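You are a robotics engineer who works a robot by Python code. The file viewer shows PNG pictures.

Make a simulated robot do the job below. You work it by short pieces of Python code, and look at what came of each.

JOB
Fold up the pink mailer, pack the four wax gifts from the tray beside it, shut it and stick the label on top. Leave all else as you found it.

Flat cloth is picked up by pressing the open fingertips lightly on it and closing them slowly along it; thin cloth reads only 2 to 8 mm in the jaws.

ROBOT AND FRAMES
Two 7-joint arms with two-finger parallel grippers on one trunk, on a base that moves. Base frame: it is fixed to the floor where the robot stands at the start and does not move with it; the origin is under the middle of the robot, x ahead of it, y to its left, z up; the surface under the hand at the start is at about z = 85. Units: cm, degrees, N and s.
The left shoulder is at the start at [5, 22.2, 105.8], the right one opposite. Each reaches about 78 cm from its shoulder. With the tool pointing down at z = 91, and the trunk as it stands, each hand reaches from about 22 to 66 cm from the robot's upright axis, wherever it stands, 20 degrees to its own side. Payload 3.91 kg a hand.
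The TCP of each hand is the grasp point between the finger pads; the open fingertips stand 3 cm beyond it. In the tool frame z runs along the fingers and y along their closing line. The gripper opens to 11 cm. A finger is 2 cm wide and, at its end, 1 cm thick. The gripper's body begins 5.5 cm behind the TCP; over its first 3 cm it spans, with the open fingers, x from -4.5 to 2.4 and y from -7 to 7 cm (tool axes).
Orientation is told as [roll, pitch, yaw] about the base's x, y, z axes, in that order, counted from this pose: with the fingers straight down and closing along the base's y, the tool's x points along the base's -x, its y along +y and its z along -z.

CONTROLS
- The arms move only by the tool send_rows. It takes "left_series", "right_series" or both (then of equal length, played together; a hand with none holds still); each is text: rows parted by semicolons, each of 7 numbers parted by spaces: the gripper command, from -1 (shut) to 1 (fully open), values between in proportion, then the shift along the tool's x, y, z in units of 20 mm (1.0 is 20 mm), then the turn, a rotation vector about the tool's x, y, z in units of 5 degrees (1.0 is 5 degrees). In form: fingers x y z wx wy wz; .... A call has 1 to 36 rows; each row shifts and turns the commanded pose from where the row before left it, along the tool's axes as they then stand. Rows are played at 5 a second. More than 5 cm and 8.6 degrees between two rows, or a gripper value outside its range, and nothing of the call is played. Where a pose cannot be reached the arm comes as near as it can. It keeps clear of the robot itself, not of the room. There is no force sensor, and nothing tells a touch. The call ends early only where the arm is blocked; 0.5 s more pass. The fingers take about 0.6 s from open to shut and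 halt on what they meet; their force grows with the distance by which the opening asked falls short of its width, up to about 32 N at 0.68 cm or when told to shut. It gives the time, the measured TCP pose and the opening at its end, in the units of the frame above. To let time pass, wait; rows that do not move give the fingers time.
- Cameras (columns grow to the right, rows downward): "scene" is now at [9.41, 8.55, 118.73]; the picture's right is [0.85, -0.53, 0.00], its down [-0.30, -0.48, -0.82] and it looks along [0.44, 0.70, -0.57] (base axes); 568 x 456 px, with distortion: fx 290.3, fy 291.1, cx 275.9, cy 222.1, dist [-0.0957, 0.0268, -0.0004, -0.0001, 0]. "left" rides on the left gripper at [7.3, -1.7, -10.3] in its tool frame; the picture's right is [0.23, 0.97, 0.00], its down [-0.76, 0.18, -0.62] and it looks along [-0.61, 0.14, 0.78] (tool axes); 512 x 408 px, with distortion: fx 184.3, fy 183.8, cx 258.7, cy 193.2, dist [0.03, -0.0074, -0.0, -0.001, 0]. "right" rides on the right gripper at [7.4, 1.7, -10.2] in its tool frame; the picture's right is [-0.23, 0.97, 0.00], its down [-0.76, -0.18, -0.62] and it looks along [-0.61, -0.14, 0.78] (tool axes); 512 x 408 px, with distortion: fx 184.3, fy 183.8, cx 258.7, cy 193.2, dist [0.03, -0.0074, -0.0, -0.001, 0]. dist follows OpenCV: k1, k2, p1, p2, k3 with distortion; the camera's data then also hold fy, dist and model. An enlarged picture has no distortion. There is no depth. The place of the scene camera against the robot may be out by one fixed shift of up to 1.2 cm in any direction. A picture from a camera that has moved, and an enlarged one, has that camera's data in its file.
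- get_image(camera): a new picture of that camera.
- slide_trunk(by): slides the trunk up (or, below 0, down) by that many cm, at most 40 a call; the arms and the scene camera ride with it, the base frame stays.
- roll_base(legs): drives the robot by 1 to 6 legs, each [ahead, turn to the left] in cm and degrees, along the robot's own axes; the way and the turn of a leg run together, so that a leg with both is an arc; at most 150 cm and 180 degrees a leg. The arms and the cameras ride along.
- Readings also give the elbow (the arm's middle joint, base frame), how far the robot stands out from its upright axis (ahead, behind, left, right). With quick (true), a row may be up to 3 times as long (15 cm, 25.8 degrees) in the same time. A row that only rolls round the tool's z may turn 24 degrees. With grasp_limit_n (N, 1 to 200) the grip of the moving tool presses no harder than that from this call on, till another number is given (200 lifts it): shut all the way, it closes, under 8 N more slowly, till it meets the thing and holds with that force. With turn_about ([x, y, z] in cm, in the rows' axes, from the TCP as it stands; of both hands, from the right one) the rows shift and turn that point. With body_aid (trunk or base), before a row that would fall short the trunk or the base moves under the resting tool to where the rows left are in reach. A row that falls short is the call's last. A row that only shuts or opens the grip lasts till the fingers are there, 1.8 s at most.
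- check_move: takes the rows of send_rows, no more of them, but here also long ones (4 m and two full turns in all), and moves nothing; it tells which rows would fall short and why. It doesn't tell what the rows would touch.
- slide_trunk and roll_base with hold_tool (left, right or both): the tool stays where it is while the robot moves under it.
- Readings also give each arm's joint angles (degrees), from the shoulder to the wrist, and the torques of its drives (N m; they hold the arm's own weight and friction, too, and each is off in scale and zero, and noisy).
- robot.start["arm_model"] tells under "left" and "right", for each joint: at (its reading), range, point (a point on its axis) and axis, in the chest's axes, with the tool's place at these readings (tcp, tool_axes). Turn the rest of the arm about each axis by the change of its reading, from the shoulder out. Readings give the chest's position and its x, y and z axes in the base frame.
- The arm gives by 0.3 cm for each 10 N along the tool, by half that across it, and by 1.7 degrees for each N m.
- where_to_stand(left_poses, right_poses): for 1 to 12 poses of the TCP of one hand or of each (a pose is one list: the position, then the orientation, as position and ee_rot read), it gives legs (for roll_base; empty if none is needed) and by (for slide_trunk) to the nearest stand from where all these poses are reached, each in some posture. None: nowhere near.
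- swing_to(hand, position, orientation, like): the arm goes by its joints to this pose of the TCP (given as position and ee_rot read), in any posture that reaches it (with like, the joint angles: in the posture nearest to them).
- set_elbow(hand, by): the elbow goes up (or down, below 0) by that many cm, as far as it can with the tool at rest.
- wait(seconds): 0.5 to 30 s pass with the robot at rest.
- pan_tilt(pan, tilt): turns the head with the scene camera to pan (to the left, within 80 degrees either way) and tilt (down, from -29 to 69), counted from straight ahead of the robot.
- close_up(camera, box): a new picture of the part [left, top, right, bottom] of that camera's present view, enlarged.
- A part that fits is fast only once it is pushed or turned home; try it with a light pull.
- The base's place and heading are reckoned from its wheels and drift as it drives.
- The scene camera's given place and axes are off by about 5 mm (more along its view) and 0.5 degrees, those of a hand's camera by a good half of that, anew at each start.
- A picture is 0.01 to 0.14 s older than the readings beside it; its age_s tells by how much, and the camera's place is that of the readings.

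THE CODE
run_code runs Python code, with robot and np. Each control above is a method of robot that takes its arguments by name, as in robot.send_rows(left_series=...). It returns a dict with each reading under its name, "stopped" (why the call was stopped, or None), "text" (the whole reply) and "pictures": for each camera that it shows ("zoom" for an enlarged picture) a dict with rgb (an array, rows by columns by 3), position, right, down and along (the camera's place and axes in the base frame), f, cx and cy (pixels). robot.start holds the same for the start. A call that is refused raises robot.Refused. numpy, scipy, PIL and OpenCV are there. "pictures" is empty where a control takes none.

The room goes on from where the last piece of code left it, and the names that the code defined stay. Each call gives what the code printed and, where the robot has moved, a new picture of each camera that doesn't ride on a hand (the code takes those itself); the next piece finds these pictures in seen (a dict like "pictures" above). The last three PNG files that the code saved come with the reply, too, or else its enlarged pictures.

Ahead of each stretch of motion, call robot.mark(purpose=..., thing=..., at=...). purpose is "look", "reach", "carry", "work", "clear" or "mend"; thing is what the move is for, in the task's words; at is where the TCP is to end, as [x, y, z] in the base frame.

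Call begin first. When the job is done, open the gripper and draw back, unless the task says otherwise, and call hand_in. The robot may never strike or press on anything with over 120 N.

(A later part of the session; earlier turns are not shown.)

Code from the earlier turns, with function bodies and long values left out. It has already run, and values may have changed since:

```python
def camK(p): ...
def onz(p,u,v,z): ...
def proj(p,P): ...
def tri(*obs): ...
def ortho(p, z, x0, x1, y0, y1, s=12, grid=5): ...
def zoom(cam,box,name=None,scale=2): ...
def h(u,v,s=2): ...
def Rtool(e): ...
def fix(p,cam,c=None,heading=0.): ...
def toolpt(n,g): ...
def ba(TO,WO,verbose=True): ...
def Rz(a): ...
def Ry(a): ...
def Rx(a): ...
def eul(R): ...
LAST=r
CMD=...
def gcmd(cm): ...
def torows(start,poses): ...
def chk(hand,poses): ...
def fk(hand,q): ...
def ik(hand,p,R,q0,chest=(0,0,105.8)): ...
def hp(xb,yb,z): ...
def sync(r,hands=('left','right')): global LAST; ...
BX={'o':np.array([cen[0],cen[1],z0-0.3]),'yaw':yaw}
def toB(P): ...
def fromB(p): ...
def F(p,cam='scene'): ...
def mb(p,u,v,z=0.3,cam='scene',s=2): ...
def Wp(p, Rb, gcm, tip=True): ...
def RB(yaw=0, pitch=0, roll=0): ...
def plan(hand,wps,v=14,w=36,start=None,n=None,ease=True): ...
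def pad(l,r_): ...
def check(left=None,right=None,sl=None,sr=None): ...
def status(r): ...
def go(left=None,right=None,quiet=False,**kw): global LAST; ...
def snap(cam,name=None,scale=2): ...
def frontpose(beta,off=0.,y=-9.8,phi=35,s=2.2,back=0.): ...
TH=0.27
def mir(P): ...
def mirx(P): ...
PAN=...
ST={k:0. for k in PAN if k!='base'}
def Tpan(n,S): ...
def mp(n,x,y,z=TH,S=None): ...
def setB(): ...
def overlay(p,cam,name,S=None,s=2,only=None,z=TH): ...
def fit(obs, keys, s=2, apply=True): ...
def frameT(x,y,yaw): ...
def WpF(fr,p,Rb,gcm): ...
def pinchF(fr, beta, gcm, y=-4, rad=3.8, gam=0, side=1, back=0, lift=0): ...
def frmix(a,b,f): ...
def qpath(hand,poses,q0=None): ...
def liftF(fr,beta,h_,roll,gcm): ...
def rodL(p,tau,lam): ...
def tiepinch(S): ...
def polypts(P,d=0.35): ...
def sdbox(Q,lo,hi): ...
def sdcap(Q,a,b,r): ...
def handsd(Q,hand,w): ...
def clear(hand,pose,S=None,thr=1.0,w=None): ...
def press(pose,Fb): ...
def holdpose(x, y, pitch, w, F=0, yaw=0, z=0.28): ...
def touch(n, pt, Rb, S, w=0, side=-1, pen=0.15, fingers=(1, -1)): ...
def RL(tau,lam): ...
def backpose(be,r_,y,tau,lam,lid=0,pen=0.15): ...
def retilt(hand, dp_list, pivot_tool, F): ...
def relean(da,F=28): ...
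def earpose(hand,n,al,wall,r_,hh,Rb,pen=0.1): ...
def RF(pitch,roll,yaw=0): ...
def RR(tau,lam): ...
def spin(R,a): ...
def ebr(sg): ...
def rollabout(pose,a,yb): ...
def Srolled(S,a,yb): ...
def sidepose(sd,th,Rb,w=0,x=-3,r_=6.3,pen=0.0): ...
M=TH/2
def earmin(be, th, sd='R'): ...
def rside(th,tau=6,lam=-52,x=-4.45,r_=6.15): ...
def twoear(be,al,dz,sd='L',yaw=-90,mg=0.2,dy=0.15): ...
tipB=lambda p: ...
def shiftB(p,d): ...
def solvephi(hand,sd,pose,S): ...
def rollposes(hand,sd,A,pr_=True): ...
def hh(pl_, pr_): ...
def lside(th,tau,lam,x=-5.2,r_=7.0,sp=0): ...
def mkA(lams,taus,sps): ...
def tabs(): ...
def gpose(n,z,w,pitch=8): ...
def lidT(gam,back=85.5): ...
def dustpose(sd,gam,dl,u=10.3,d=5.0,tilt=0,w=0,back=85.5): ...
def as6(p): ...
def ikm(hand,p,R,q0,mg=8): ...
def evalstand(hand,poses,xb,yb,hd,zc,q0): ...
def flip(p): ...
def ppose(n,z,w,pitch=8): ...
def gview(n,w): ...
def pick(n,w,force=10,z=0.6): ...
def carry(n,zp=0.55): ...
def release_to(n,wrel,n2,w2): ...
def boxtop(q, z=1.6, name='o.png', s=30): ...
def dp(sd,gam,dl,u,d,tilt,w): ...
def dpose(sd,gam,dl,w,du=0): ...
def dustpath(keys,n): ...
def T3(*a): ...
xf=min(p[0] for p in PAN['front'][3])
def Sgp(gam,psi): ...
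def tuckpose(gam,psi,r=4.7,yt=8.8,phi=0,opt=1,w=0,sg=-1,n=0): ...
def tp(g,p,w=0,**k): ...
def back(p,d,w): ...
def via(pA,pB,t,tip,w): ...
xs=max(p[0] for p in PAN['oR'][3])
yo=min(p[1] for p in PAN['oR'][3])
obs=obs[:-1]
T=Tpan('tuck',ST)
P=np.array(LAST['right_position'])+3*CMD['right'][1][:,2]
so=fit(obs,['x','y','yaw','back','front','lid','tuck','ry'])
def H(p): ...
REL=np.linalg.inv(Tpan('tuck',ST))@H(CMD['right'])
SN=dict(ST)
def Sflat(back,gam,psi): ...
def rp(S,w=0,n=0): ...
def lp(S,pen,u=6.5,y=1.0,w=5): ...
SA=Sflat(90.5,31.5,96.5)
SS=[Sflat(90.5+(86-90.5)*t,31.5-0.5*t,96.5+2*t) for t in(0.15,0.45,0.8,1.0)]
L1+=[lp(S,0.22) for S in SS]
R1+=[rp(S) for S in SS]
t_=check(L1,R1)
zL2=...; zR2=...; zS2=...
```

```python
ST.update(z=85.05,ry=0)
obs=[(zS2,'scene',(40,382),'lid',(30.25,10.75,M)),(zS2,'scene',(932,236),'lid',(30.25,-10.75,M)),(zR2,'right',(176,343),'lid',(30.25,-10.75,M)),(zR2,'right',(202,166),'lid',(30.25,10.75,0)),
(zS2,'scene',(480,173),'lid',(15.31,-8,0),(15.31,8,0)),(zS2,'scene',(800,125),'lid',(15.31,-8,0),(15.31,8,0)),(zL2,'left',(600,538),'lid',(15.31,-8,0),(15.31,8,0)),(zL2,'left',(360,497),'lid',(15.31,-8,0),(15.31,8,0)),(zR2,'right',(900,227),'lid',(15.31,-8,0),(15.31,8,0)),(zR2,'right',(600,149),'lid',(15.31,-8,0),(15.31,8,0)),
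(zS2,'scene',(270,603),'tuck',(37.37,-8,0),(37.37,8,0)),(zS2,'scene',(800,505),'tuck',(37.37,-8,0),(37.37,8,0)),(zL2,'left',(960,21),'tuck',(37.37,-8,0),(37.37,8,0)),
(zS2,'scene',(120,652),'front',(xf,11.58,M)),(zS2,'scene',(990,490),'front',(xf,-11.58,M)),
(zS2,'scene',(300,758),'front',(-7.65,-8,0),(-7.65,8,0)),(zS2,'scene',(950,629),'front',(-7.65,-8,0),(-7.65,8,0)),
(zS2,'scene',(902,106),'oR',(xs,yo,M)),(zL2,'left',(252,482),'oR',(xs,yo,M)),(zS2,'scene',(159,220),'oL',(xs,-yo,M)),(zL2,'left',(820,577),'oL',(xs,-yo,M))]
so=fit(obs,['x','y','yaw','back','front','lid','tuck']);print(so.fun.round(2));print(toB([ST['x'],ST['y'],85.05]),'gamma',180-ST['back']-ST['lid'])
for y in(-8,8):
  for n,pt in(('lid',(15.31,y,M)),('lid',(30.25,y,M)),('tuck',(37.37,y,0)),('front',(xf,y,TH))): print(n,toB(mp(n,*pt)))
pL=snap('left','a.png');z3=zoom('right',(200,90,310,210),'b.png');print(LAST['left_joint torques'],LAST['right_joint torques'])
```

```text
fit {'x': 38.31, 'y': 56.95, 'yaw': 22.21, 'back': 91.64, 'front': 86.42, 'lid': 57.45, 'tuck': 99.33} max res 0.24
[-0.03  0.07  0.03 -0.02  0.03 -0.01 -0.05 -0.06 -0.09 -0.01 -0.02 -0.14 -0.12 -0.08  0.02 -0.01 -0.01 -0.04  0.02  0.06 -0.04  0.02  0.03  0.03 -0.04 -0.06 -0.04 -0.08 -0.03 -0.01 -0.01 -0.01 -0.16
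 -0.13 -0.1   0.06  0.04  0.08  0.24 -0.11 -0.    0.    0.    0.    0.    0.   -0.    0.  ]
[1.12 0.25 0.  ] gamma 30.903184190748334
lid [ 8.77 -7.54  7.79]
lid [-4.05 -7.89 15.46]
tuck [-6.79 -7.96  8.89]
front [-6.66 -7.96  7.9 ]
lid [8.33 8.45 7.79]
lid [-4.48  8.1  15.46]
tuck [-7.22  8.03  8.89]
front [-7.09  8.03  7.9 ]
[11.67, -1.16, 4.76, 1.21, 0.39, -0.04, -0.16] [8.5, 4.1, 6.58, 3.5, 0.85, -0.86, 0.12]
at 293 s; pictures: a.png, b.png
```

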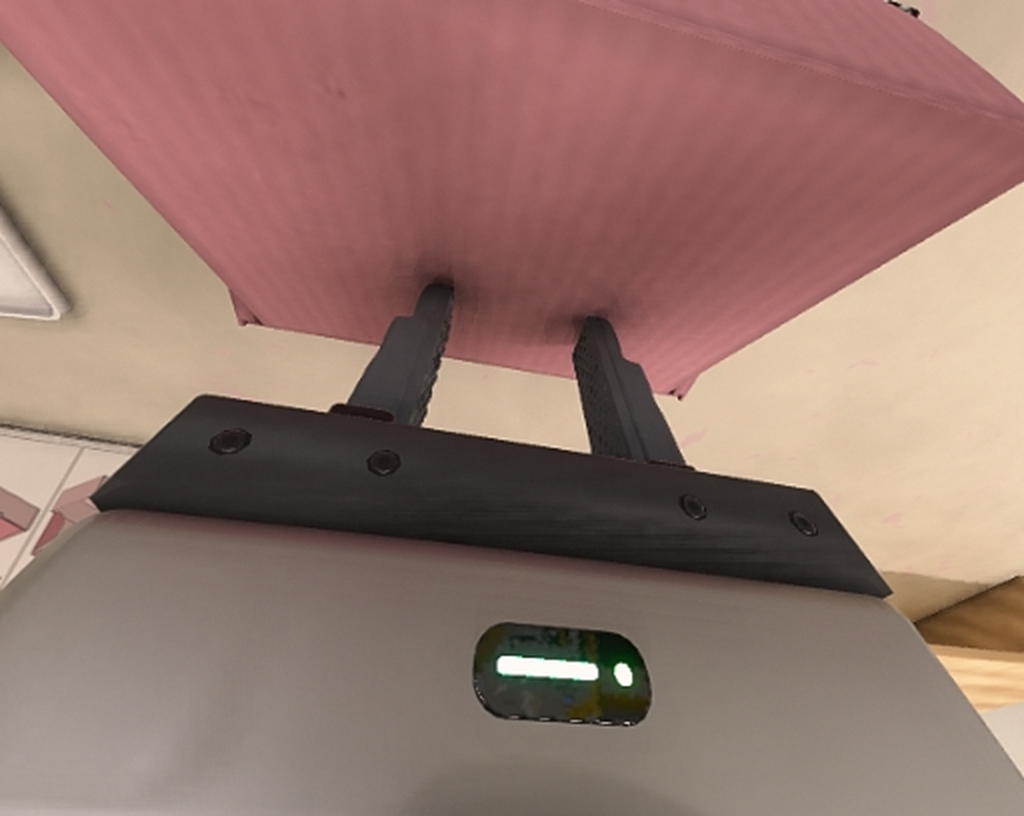

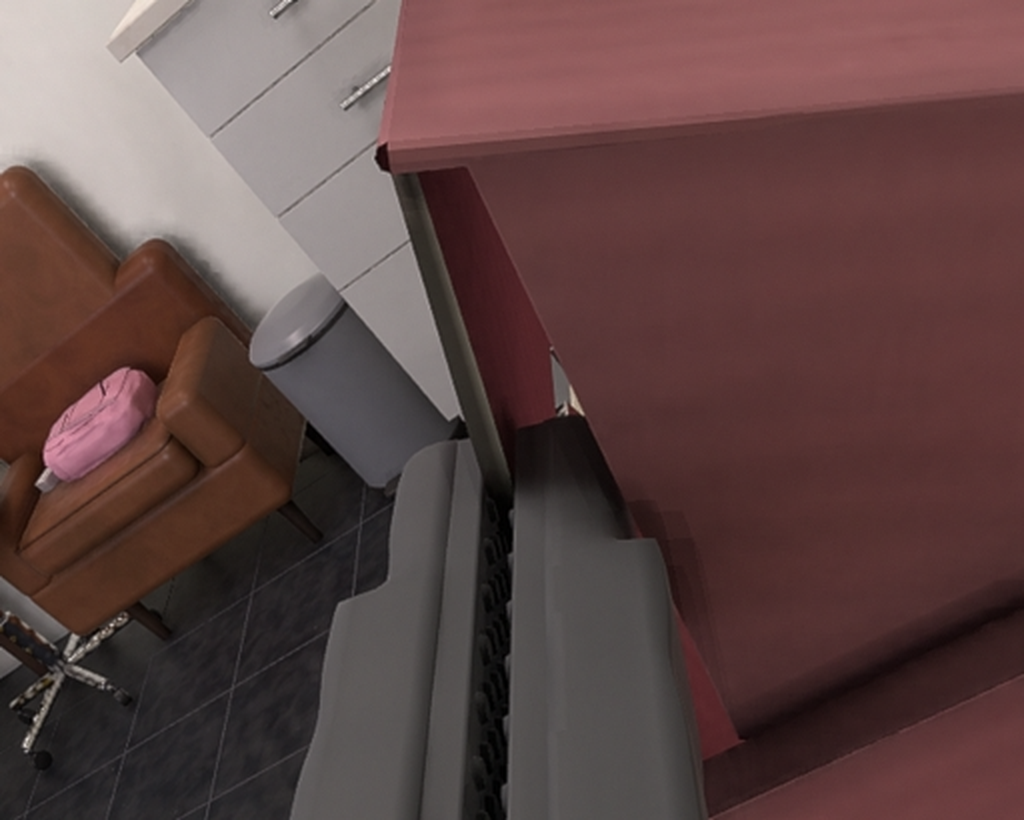

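```python
cL=tuple(CMD['left']);cR=tuple(CMD['right'])
ex=np.array([np.cos(np.radians(ST['yaw']-BX['yaw'])),np.sin(np.radians(ST['yaw']-BX['yaw'])),0])
dn=np.array([-0.12,0,-0.36])
L1=[shiftB(cL,dn*0.5),shiftB(cL,dn)]+[shiftB(cL,dn+ex*d) for d in(0.15,0.4,0.6)]
R1=[cR,cR]+[shiftB(cR,ex*d) for d in(0.15,0.4,0.6)]
go(L1,R1);print(LAST['left_joint torques'],LAST['right_joint torques'])
zS2=zoom('scene',(110,175,290,305),'c.png');zL2=zoom('left',(100,0,512,260),'a.png');zR2=zoom('right',(180,0,512,266),'b.png')
```

```text
left tipB [ 4.55  1.66 11.21] err [-0.03  0.19  0.48] rot [-0.4  -0.2   0.25] open 5.02 q [79.1, 15.0, -83.4, 73.1, 79.0, -90.1, 55.8] elb [-13.  25.  33.]
right tipB [-5.23 -8.83 10.91] err [-0.18 -0.06 -0.21] rot [-0.28 -0.    0.85] open 0.19 q [24.4, 41.1, -43.9, 89.0, -45.0, 59.2, -74.3] elb [-29. -45.  18.]
t 294.8 stopped None
[9.03, -0.7, 3.29, 0.95, 0.29, 0.16, -0.14] [10.31, 2.82, 6.7, 3.91, 1.25, -1.01, 0.06]
at 295 s; pictures: scene, c.png, a.png, b.png
```

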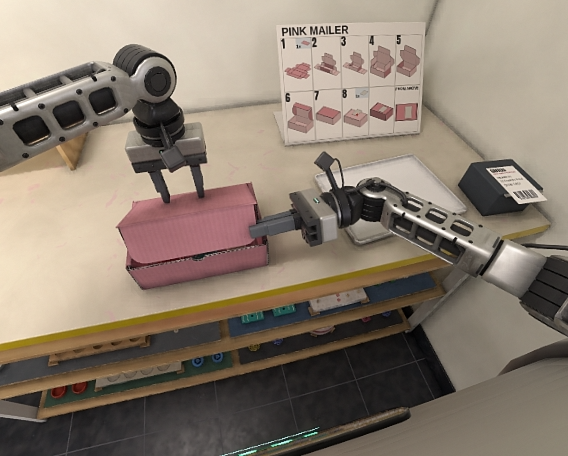

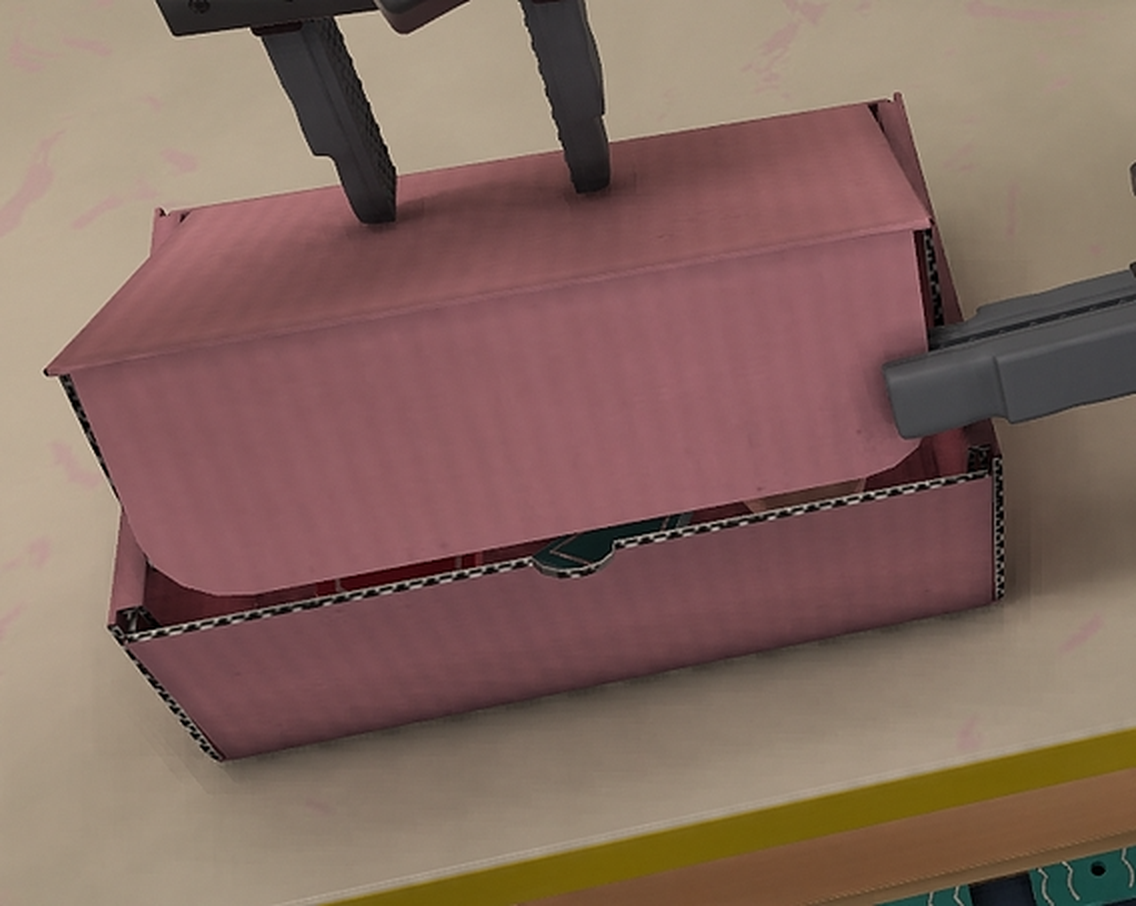

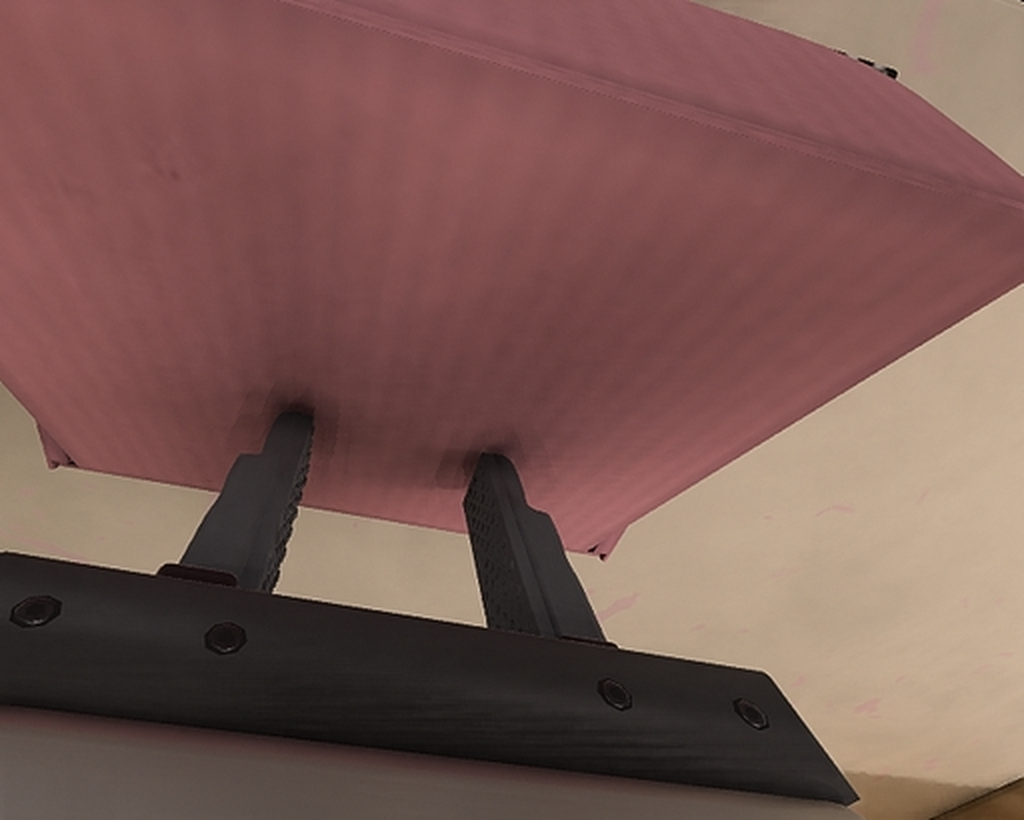

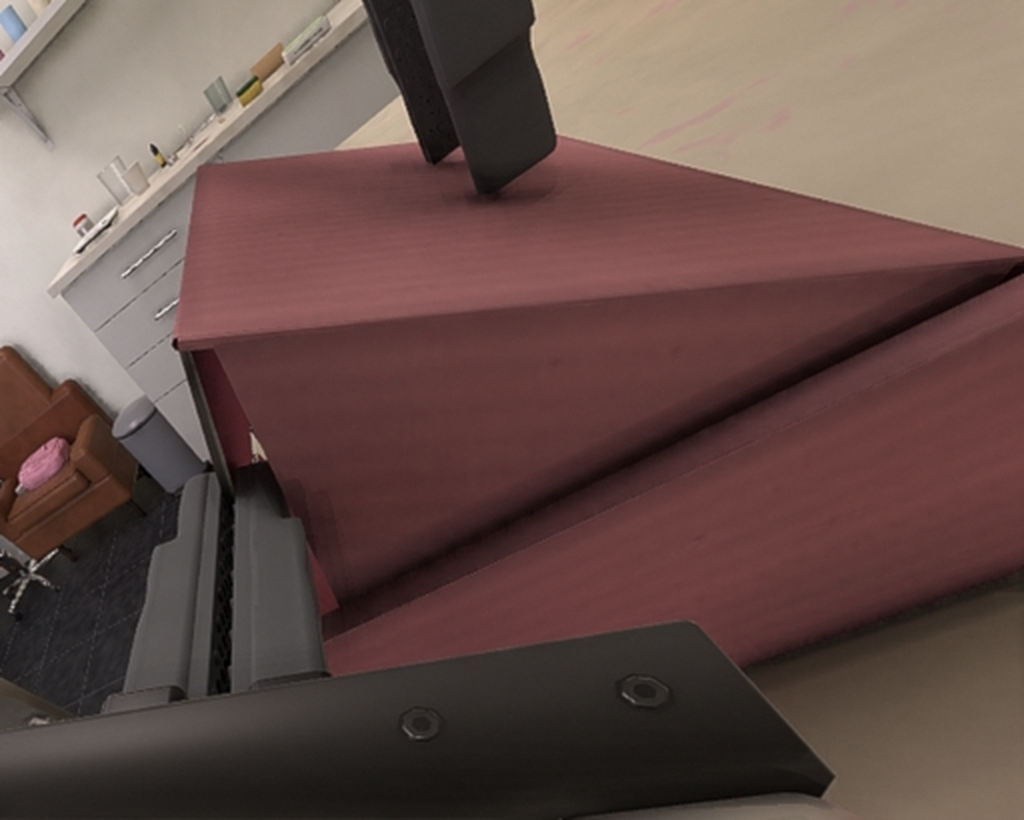

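```python
obs=[(zS2,'scene',(47,373),'lid',(30.25,10.75,M)),(zS2,'scene',(930,223),'lid',(30.25,-10.75,M)),(zR2,'right',(176,343),'lid',(30.25,-10.75,M)),(zR2,'right',(198,166),'lid',(30.25,10.75,0)),
(zS2,'scene',(480,164),'lid',(15.31,-8,0),(15.31,8,0)),(zS2,'scene',(800,114),'lid',(15.31,-8,0),(15.31,8,0)),(zL2,'left',(400,523),'lid',(15.31,-8,0),(15.31,8,0)),(zL2,'left',(150,481),'lid',(15.31,-8,0),(15.31,8,0)),(zR2,'right',(900,220),'lid',(15.31,-8,0),(15.31,8,0)),(zR2,'right',(600,145),'lid',(15.31,-8,0),(15.31,8,0)),
(zS2,'scene',(270,592),'tuck',(37.37,-8,0),(37.37,8,0)),(zS2,'scene',(800,490),'tuck',(37.37,-8,0),(37.37,8,0)),(zL2,'left',(750,20),'tuck',(37.37,-8,0),(37.37,8,0)),
(zS2,'scene',(126,637),'front',(xf,11.58,M)),(zS2,'scene',(989,474),'front',(xf,-11.58,M)),(zL2,'left',(895,73),'front',(xf,11.58,M)),
(zS2,'scene',(300,744),'front',(-7.65,-8,0),(-7.65,8,0)),(zS2,'scene',(950,612),'front',(-7.65,-8,0),(-7.65,8,0)),
(zS2,'scene',(897,95),'oR',(xs,yo,M)),(zL2,'left',(52,467),'oR',(xs,yo,M)),(zS2,'scene',(160,210),'oL',(xs,-yo,M)),(zL2,'left',(603,558),'oL',(xs,-yo,M))]
so=fit(obs,['x','y','yaw','back','front','lid','tuck']);setB();print(BX,'gamma',180-ST['back']-ST['lid'])
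for n,pt in(('lid',(15.31,0,M)),('lid',(30.25,0,M)),('tuck',(37.37,0,0)),('front',(xf,0,TH))): print(n,toB(mp(n,*pt)))
SN=dict(ST);REL=np.linalg.inv(Tpan('tuck',ST))@H(CMD['right']);BK=ST['back'];gN=180-ST['back']-ST['lid'];pN=ST['tuck']
def cp(gam,psi,r1=4.0,r2=4.0,y=1.0,dw=0,up=0):
    S=Sflat(BK,gam,psi);A=mp('tuck',30.25+r1,y,0,S);B=mp('lid',30.25-r2,y,0,S)
    c=B-A;w=np.linalg.norm(c);c/=w;Y=Tpan('lid',S)[:3,1];z=np.cross(Y,c)
    return ((A+B)/2-(3+up)*z,np.c_[Y,c,z],gcmd(w+dw))
for g,p in((gN,pN),(gN,107),(24,107),(18,105)):
    P=cp(g,p);print(tipB(P),(P[2]+1)*5.5,(Rz(-BX['yaw'])@P[1]).round(2).tolist(),'tip',toB(mp('tuck',37.37,0,0,Sflat(BK,g,p))),clear('left',P,Sflat(BK,g,p),thr=0.6))
print(tipB(CMD['left']))
```

```text
fit {'x': 38.81, 'y': 57.05, 'yaw': 22.6, 'back': 91.42, 'front': 85.77, 'lid': 57.86, 'tuck': 98.63} max res 0.27
{'o': array([38.81, 57.05, 85.05]), 'yaw': 22.596110689641343} gamma 30.711297019192642
lid [7.46 0.   7.79]
lid [-5.39  0.   15.42]
tuck [-8.19  0.    8.88]
front [-8.09  0.    7.89]
[-4.45  1.   12.63] 5.419805866092021 [[-0.0, 0.95, 0.32], [1.0, 0.0, 0.0], [0.0, 0.32, -0.95]] tip [-8.19  0.    8.88] {'lid:f+': 0.03, 'tuck:f-': 0.07}
[-4.17  1.   12.53] 4.97562364637738 [[-0.0, 0.92, 0.39], [1.0, -0.0, 0.0], [0.0, 0.39, -0.92]] tip [-7.2   0.    8.54] {'lid:f+': 0.03, 'tuck:f-': 0.06}
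[-4.65  1.   11.14] 4.975623646377381 [[-0.0, 0.87, 0.49], [1.0, 0.0, 0.0], [0.0, 0.49, -0.87]] tip [-7.19 -0.    6.82] {'lid:f+': 0.03, 'tuck:f-': 0.06}
[-5.    1.    9.86] 5.0842968339484 [[-0.0, 0.82, 0.57], [1.0, 0.0, -0.0], [0.0, 0.57, -0.82]] tip [-7.26 -0.    5.31] {'front:f-': 0.1, 'lid:f+': 0.03, 'tuck:f-': 0.06}
[ 2.98  1.22 10.73]
at 295 s; pictures: none, as the robot has not moved
```

```python
goal=cp(gN,pN,dw=1.6);hov=cp(gN,pN,dw=1.6,up=3.3);cL=tuple(CMD['left'])
L1=plan('left',[via(cL,hov,0.08,[3.0,1.2,12.8],5)+(9,),via(cL,hov,0.5,[0.0,1.1,16.6],6),via(cL,hov,0.85,[-4.3,1,17.0],7),hov,goal+(6,)],w=40)
bad=[(i,c) for i,c in((i,clear('left',p,ST,thr=0.45)) for i,p in enumerate(L1)) if c];t_=check(L1,None);print(t_,bad,min(hh(l,CMD['right']) for l in L1[::3]))
if 'every row' in t_ and all(i<3 for i,c in bad):
    robot.mark(purpose='reach',thing='front corner of the mailer lid',at=list(map(float,goal[0])))
    go(L1,None)
    zS2=zoom('scene',(110,175,290,305),'c.png');zL2=zoom('left',(100,20,420,275),'a.png');zR2=zoom('right',(180,0,512,266),'b.png')
```

```text
16 rows (step 1): every row is in reach [(0, {'lid:f-': 0.26}), (7, {'lid:f-': 0.38, 'tuck:f-': 0.38})] 8.2
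at 295 s; pictures: scene
```

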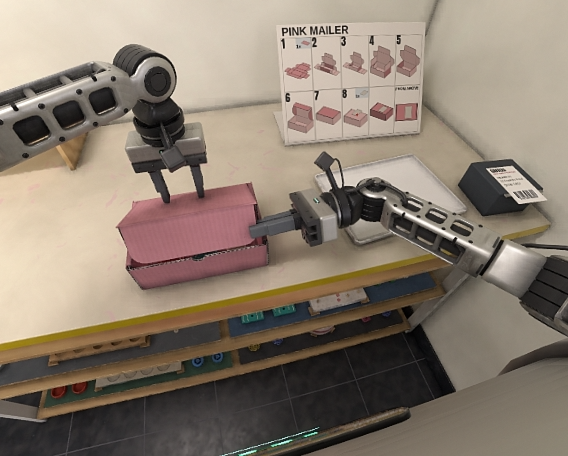

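```python
L1=plan('left',[via(cL,hov,0.08,[3.0,1.2,13.0],5)+(9,),via(cL,hov,0.5,[0.2,1.1,17.4],6),via(cL,hov,0.85,[-4.3,1,17.6],7),hov,goal+(6,)],w=40)
bad=[(i,c) for i,c in((i,clear('left',p,ST,thr=0.45)) for i,p in enumerate(L1)) if c];t_=check(L1,None);print(t_,bad)
if 'every row' in t_ and all(i<3 for i,c in bad):
    robot.mark(purpose='reach',thing='front corner of the mailer lid',at=list(map(float,goal[0])))
    go(L1,None)
    zS2=zoom('scene',(110,175,290,305),'c.png');zL2=zoom('left',(100,20,420,275),'a.png');zR2=zoom('right',(180,0,512,266),'b.png')
```

```text
16 rows (step 1): every row is in reach [(0, {'lid:f-': 0.27})]
left tipB [-4.44  1.12 12.69] err [0.01 0.12 0.07] rot [-0.    0.21  0.2 ] open 6.96 q [85.0, 24.8, -94.4, 110.8, 64.8, -84.7, -1.8] elb [-15.  29.  36.]
right tipB [-6.87 -8.6  10.93] err [ 0.08  0.1  -0.21] rot [0.09 0.29 0.27] open 0.19 q [24.9, 41.5, -44.9, 89.2, -43.7, 58.1, -74.6] elb [-32. -44.  18.]
t 298.4 stopped None
at 298 s; pictures: scene, c.png, a.png, b.png
```

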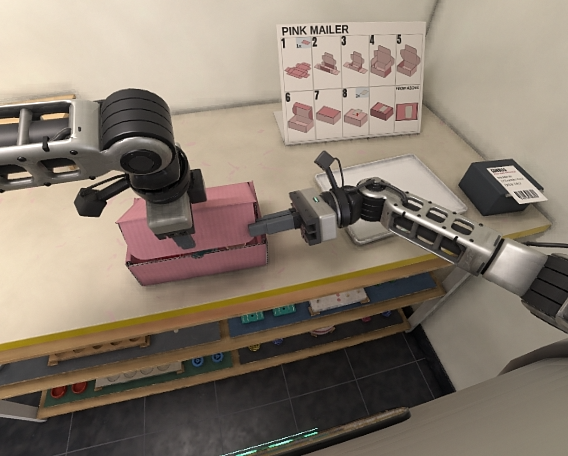

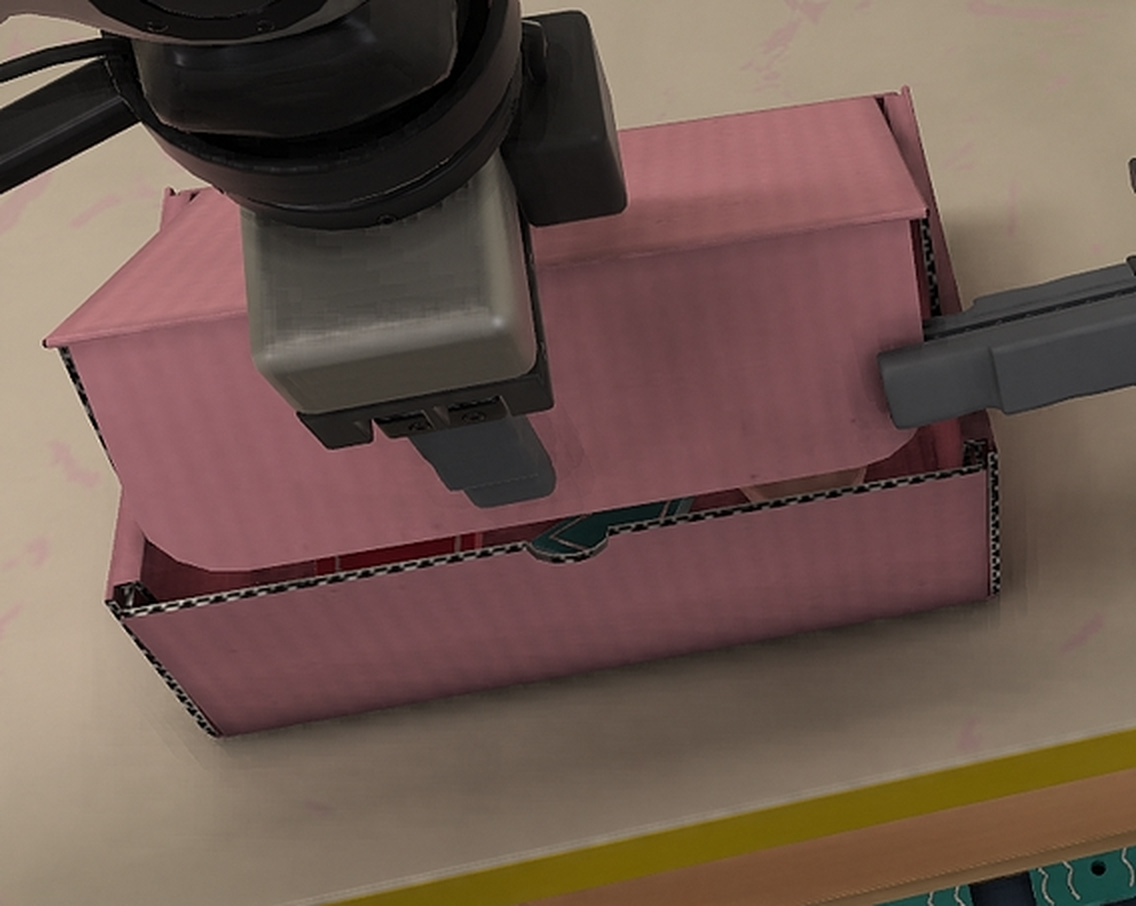

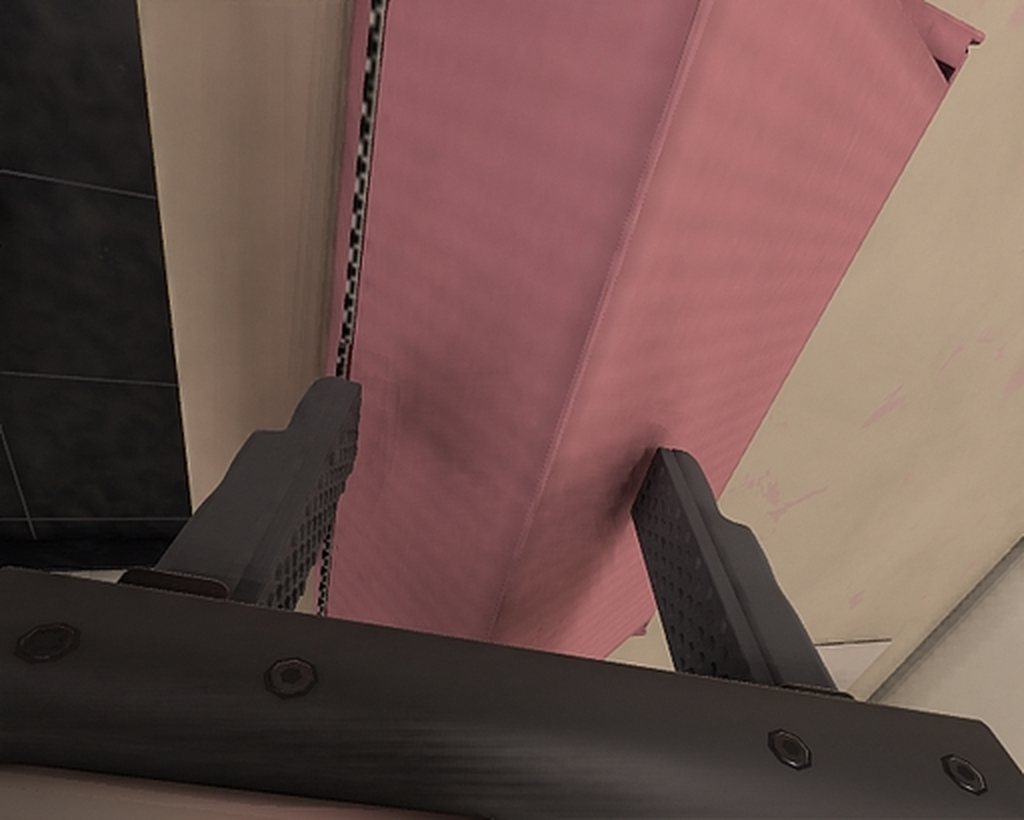

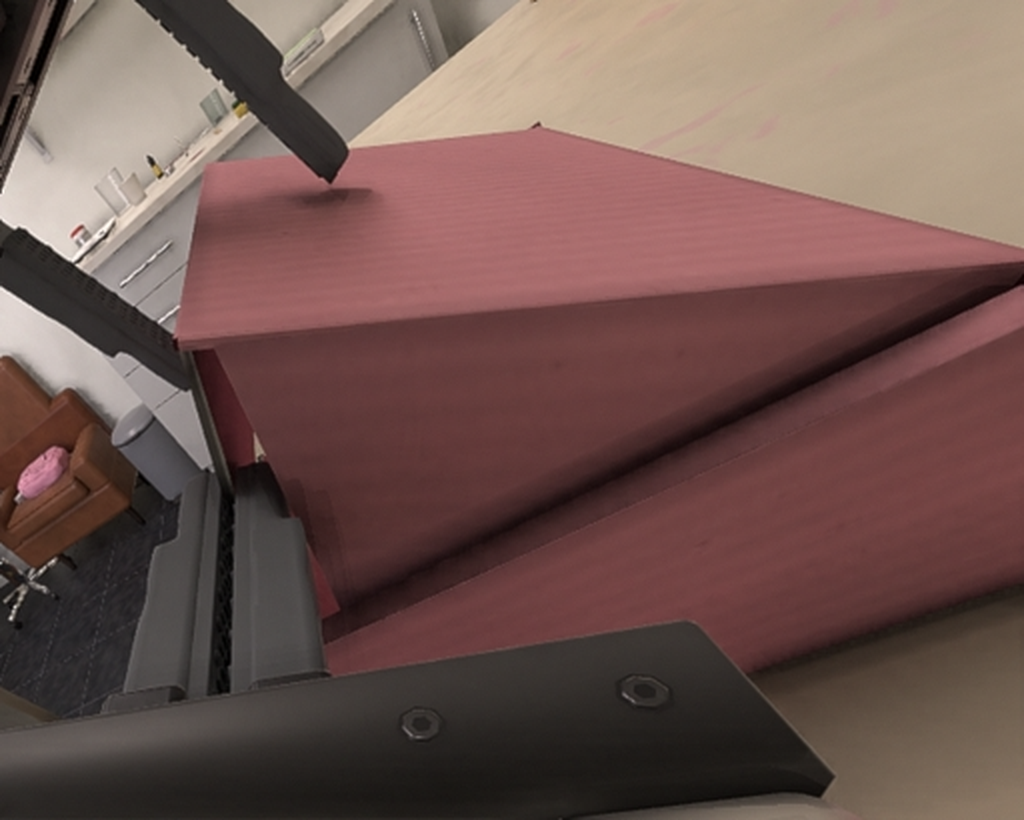

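```python
obs=[(zS2,'scene',(45,343),'lid',(30.25,10.75,M)),(zS2,'scene',(927,214),'lid',(30.25,-10.75,M)),(zR2,'right',(176,343),'lid',(30.25,-10.75,M)),(zR2,'right',(204,164),'lid',(30.25,10.75,0)),
(zS2,'scene',(640,128),'lid',(15.31,-8,0),(15.31,8,0)),(zS2,'scene',(850,98),'lid',(15.31,-8,0),(15.31,8,0)),(zL2,'left',(900,166),'lid',(15.31,-8,0),(15.31,8,0)),(zL2,'left',(750,438),'lid',(15.31,-8,0),(15.31,8,0)),(zR2,'right',(900,218),'lid',(15.31,-8,0),(15.31,8,0)),(zR2,'right',(600,143),'lid',(15.31,-8,0),(15.31,8,0)),
(zL2,'left',(675,100),'lid',(30.25,-8,0),(30.25,8,0)),(zL2,'left',(535,510),'lid',(30.25,-8,0),(30.25,8,0)),
(zS2,'scene',(270,566),'tuck',(37.37,-8,0),(37.37,8,0)),(zS2,'scene',(800,477),'tuck',(37.37,-8,0),(37.37,8,0)),(zL2,'left',(378,100),'tuck',(37.37,-8,0),(37.37,8,0)),(zL2,'left',(357,320),'tuck',(37.37,-8,0),(37.37,8,0)),
(zS2,'scene',(122,612),'front',(xf,11.58,M)),(zS2,'scene',(984,469),'front',(xf,-11.58,M)),(zL2,'left',(368,100),'front',(xf,-8,M),(xf,8,M)),(zL2,'left',(347,320),'front',(xf,-8,M),(xf,8,M)),
(zS2,'scene',(300,723),'front',(-7.65,-8,0),(-7.65,8,0)),(zS2,'scene',(950,606),'front',(-7.65,-8,0),(-7.65,8,0)),
(zS2,'scene',(906,89),'oR',(xs,yo,M)),(zL2,'left',(643,633),'oR',(xs,yo,M)),(zS2,'scene',(168,190),'oL',(xs,-yo,M)),(zL2,'left',(983,40),'oL',(xs,-yo,M))]
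so=fit(obs,['x','y','yaw','back','front','lid','tuck']);print(so.fun.round(2),toB([ST['x'],ST['y'],85.05]));setB();print(BX,'gamma',180-ST['back']-ST['lid'])
for n,pt in(('lid',(15.31,0,M)),('lid',(30.25,0,M)),('tuck',(37.37,0,0)),('front',(xf,0,TH))): print(n,toB(mp(n,*pt)))
SN=dict(ST);REL=np.linalg.inv(Tpan('tuck',ST))@H(CMD['right']);BK=ST['back'];gN=180-ST['back']-ST['lid'];pN=ST['tuck']
print(tipB(CMD['left']),tipB(cp(gN,pN)),(cp(gN,pN)[2]+1)*5.5,clear('left',CMD['left'],ST))
```

```text
fit {'x': 39.22, 'y': 57.22, 'yaw': 21.31, 'back': 92.37, 'front': 85.8, 'lid': 56.52, 'tuck': 99.52} max res 0.35
[-0.05  0.14  0.09 -0.03  0.03 -0.02 -0.04 -0.06 -0.09  0.01 -0.01 -0.16 -0.2  -0.2   0.16  0.13 -0.1  -0.1   0.08  0.09 -0.07 -0.02  0.03  0.02 -0.04  0.16  0.09 -0.05 -0.03 -0.04  0.06  0.1  -0.14
 -0.05  0.03 -0.01  0.02 -0.17 -0.35 -0.01  0.02  0.1   0.11  0.02 -0.11 -0.05  0.    0.   -0.    0.    0.   -0.    0.  ] [ 0.44 -0.    0.  ]
{'o': array([39.22, 57.22, 85.05]), 'yaw': 21.308730085713485} gamma 31.109868456099683
lid [ 7.33 -0.    7.79]
lid [-5.46 -0.   15.51]
tuck [-8.2  -0.    8.94]
front [-8.08 -0.    7.89]
[-4.91  0.89 12.63] [-4.51  1.   12.7 ] 5.373932969781802 {'lid:f+': 0.37, 'tuck:f-': 0.97}
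at 298 s; pictures: none, as the robot has not moved
```

```python
P=cp(gN,pN,dw=-0.2)
L1=plan('left',[cp(gN,pN,dw=0.7),P],n=4)+[P]
go(L1,None)
zL2=zoom('left',(100,20,420,275),'a.png');zR2=zoom('right',(180,0,512,266),'b.png')
```

```text
left tipB [-4.48  0.97 12.75] err [ 0.03 -0.03  0.05] rot [-0.1   0.15 -0.01] open 5.19 q [85.2, 25.4, -94.3, 110.4, 65.1, -84.0, -4.0] elb [-16.  29.  36.]
right tipB [-7.12 -8.77 10.91] err [ 0.06  0.09 -0.23] rot [0.05 0.28 0.18] open 0.19 q [24.9, 41.5, -44.9, 89.2, -43.7, 58.1, -74.6] elb [-31. -45.  18.]
t 300.1 stopped None
at 300 s; pictures: scene, a.png, b.png
```

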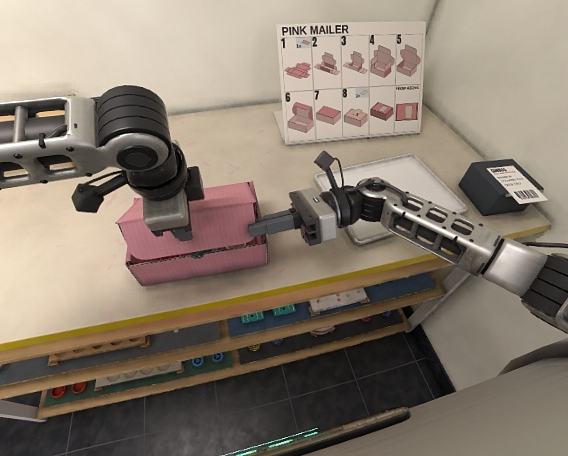

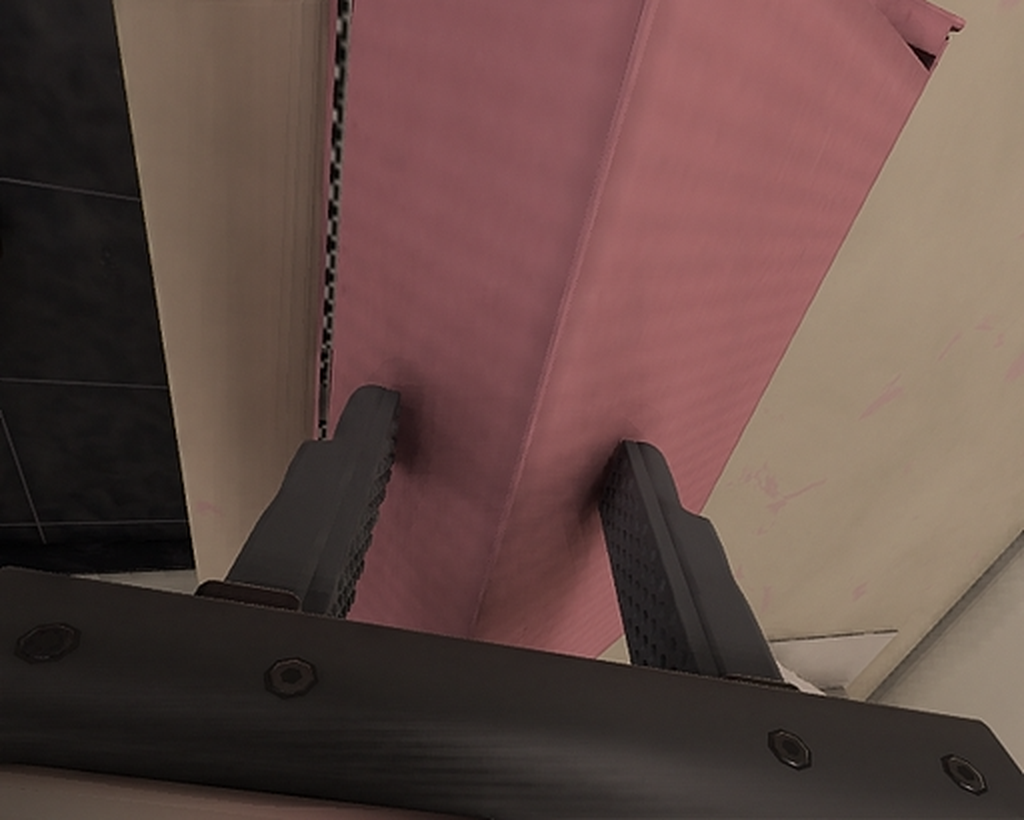

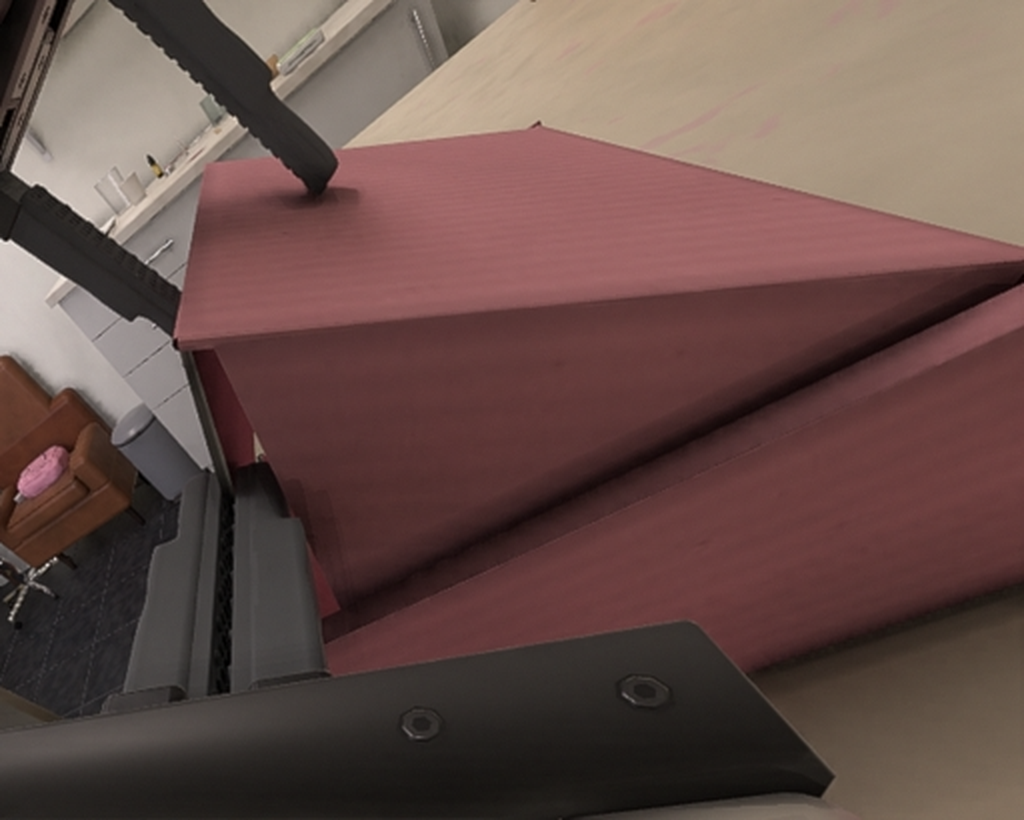

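```python
P=cp(gN,pN,dw=-0.55);print((P[2]+1)*5.5)
go([P,P],None)
zL2=zoom('left',(100,20,420,275),'a.png');zR2=zoom('right',(180,0,512,266),'b.png')
```

```text
4.8239329697818025
left tipB [-4.53  1.11 12.89] err [-0.03  0.11  0.19] rot [ 0.   -0.15  0.09] open 4.86 q [85.3, 25.3, -94.2, 110.6, 65.0, -84.1, -3.9] elb [-16.  30.  36.]
right tipB [-7.14 -8.76 10.9 ] err [ 0.05  0.1  -0.23] rot [-0.14  0.24  0.11] open 0.19 q [24.9, 41.5, -44.9, 89.2, -43.8, 58.0, -74.6] elb [-31. -45.  18.]
t 300.7 stopped None
at 301 s; pictures: scene, a.png, b.png
```

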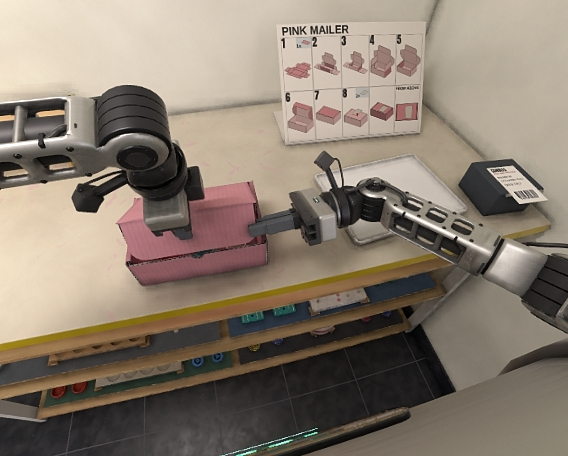

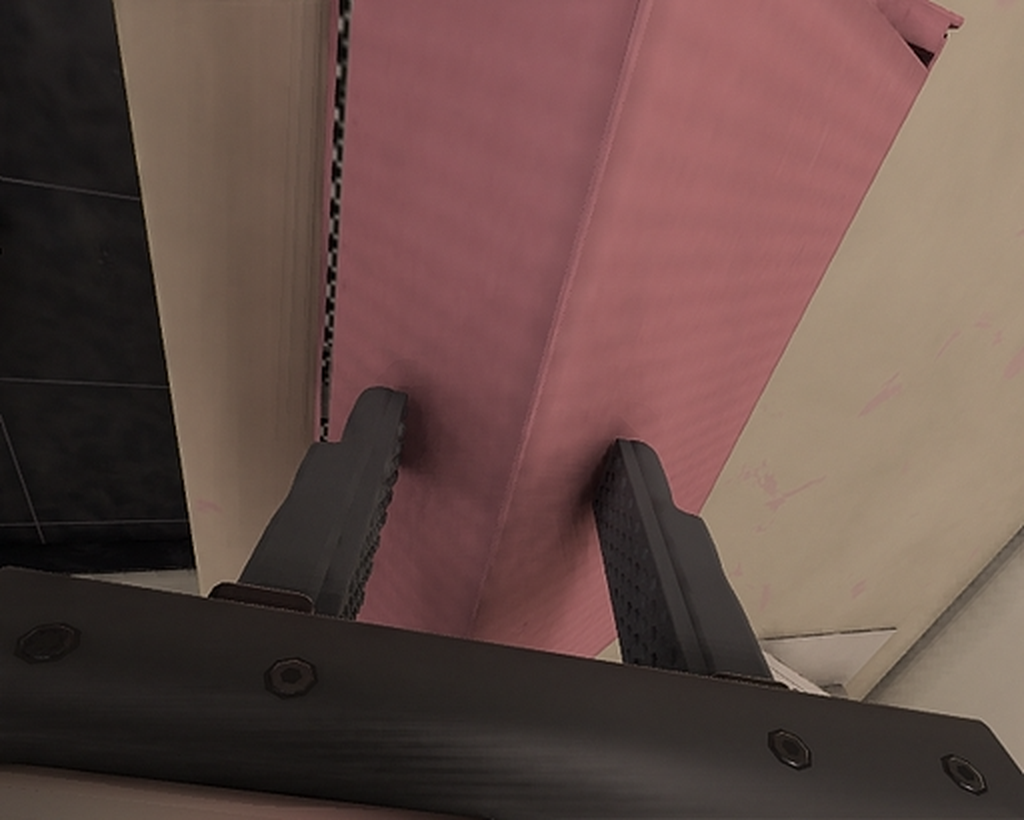

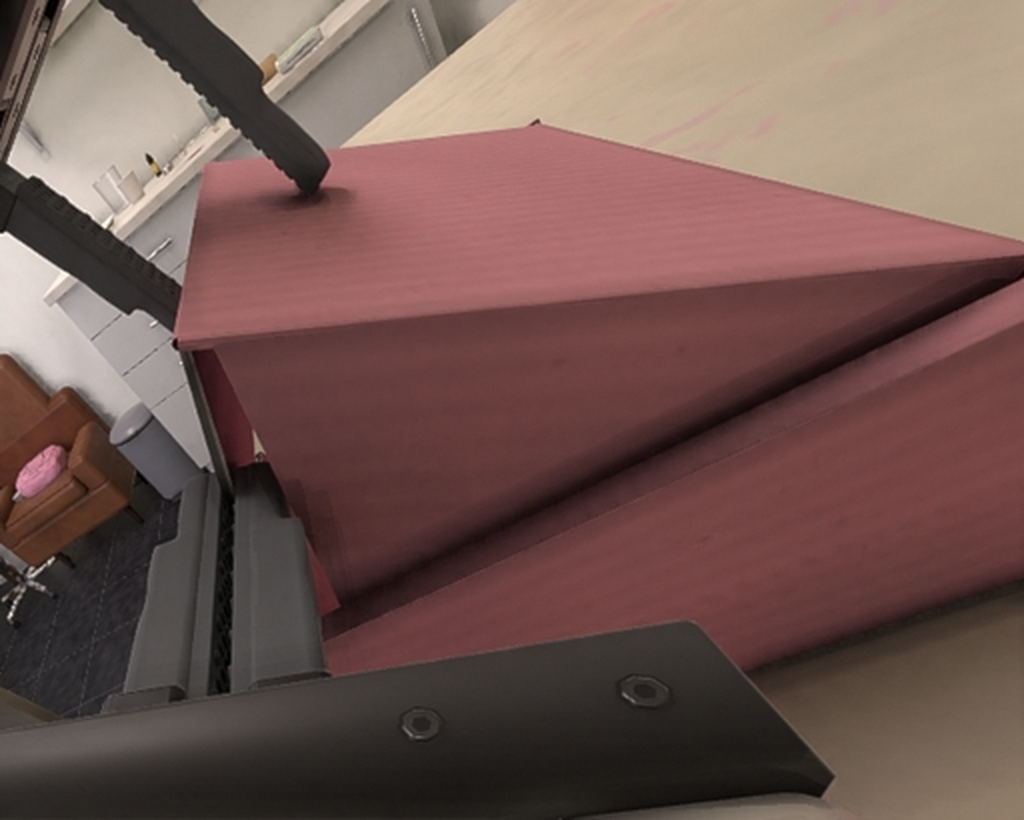

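```python
cR=tuple(CMD['right']);Nn=Tpan('tuck',ST)[:3,2]
P=(cR[0]-0.33*Nn,cR[1],gcmd(0.9))
robot.mark(purpose='clear',thing='tuck flap of the mailer lid',at=list(map(float,P[0]-4*P[1][:,2])))
go(None,[(cR[0]-0.2*Nn,cR[1],gcmd(0.0)),P])
zL2=zoom('left',(100,20,420,275),'a.png');zR2=zoom('right',(180,0,512,266),'b.png')
```

```text
left tipB [-4.6   1.07 12.8 ] err [-0.09  0.07  0.1 ] rot [-0.    0.05  0.09] open 4.86 q [85.2, 25.2, -94.3, 110.6, 65.1, -84.1, -3.9] elb [-16.  30.  36.]
right tipB [-7.52 -8.81 11.1 ] err [-0.04  0.05 -0.16] rot [-0.14  0.24 -0.09] open 0.98 q [24.4, 42.0, -44.8, 90.2, -43.8, 57.4, -74.3] elb [-32. -45.  18.]
t 301.6 stopped None
at 302 s; pictures: scene, a.png, b.png
```

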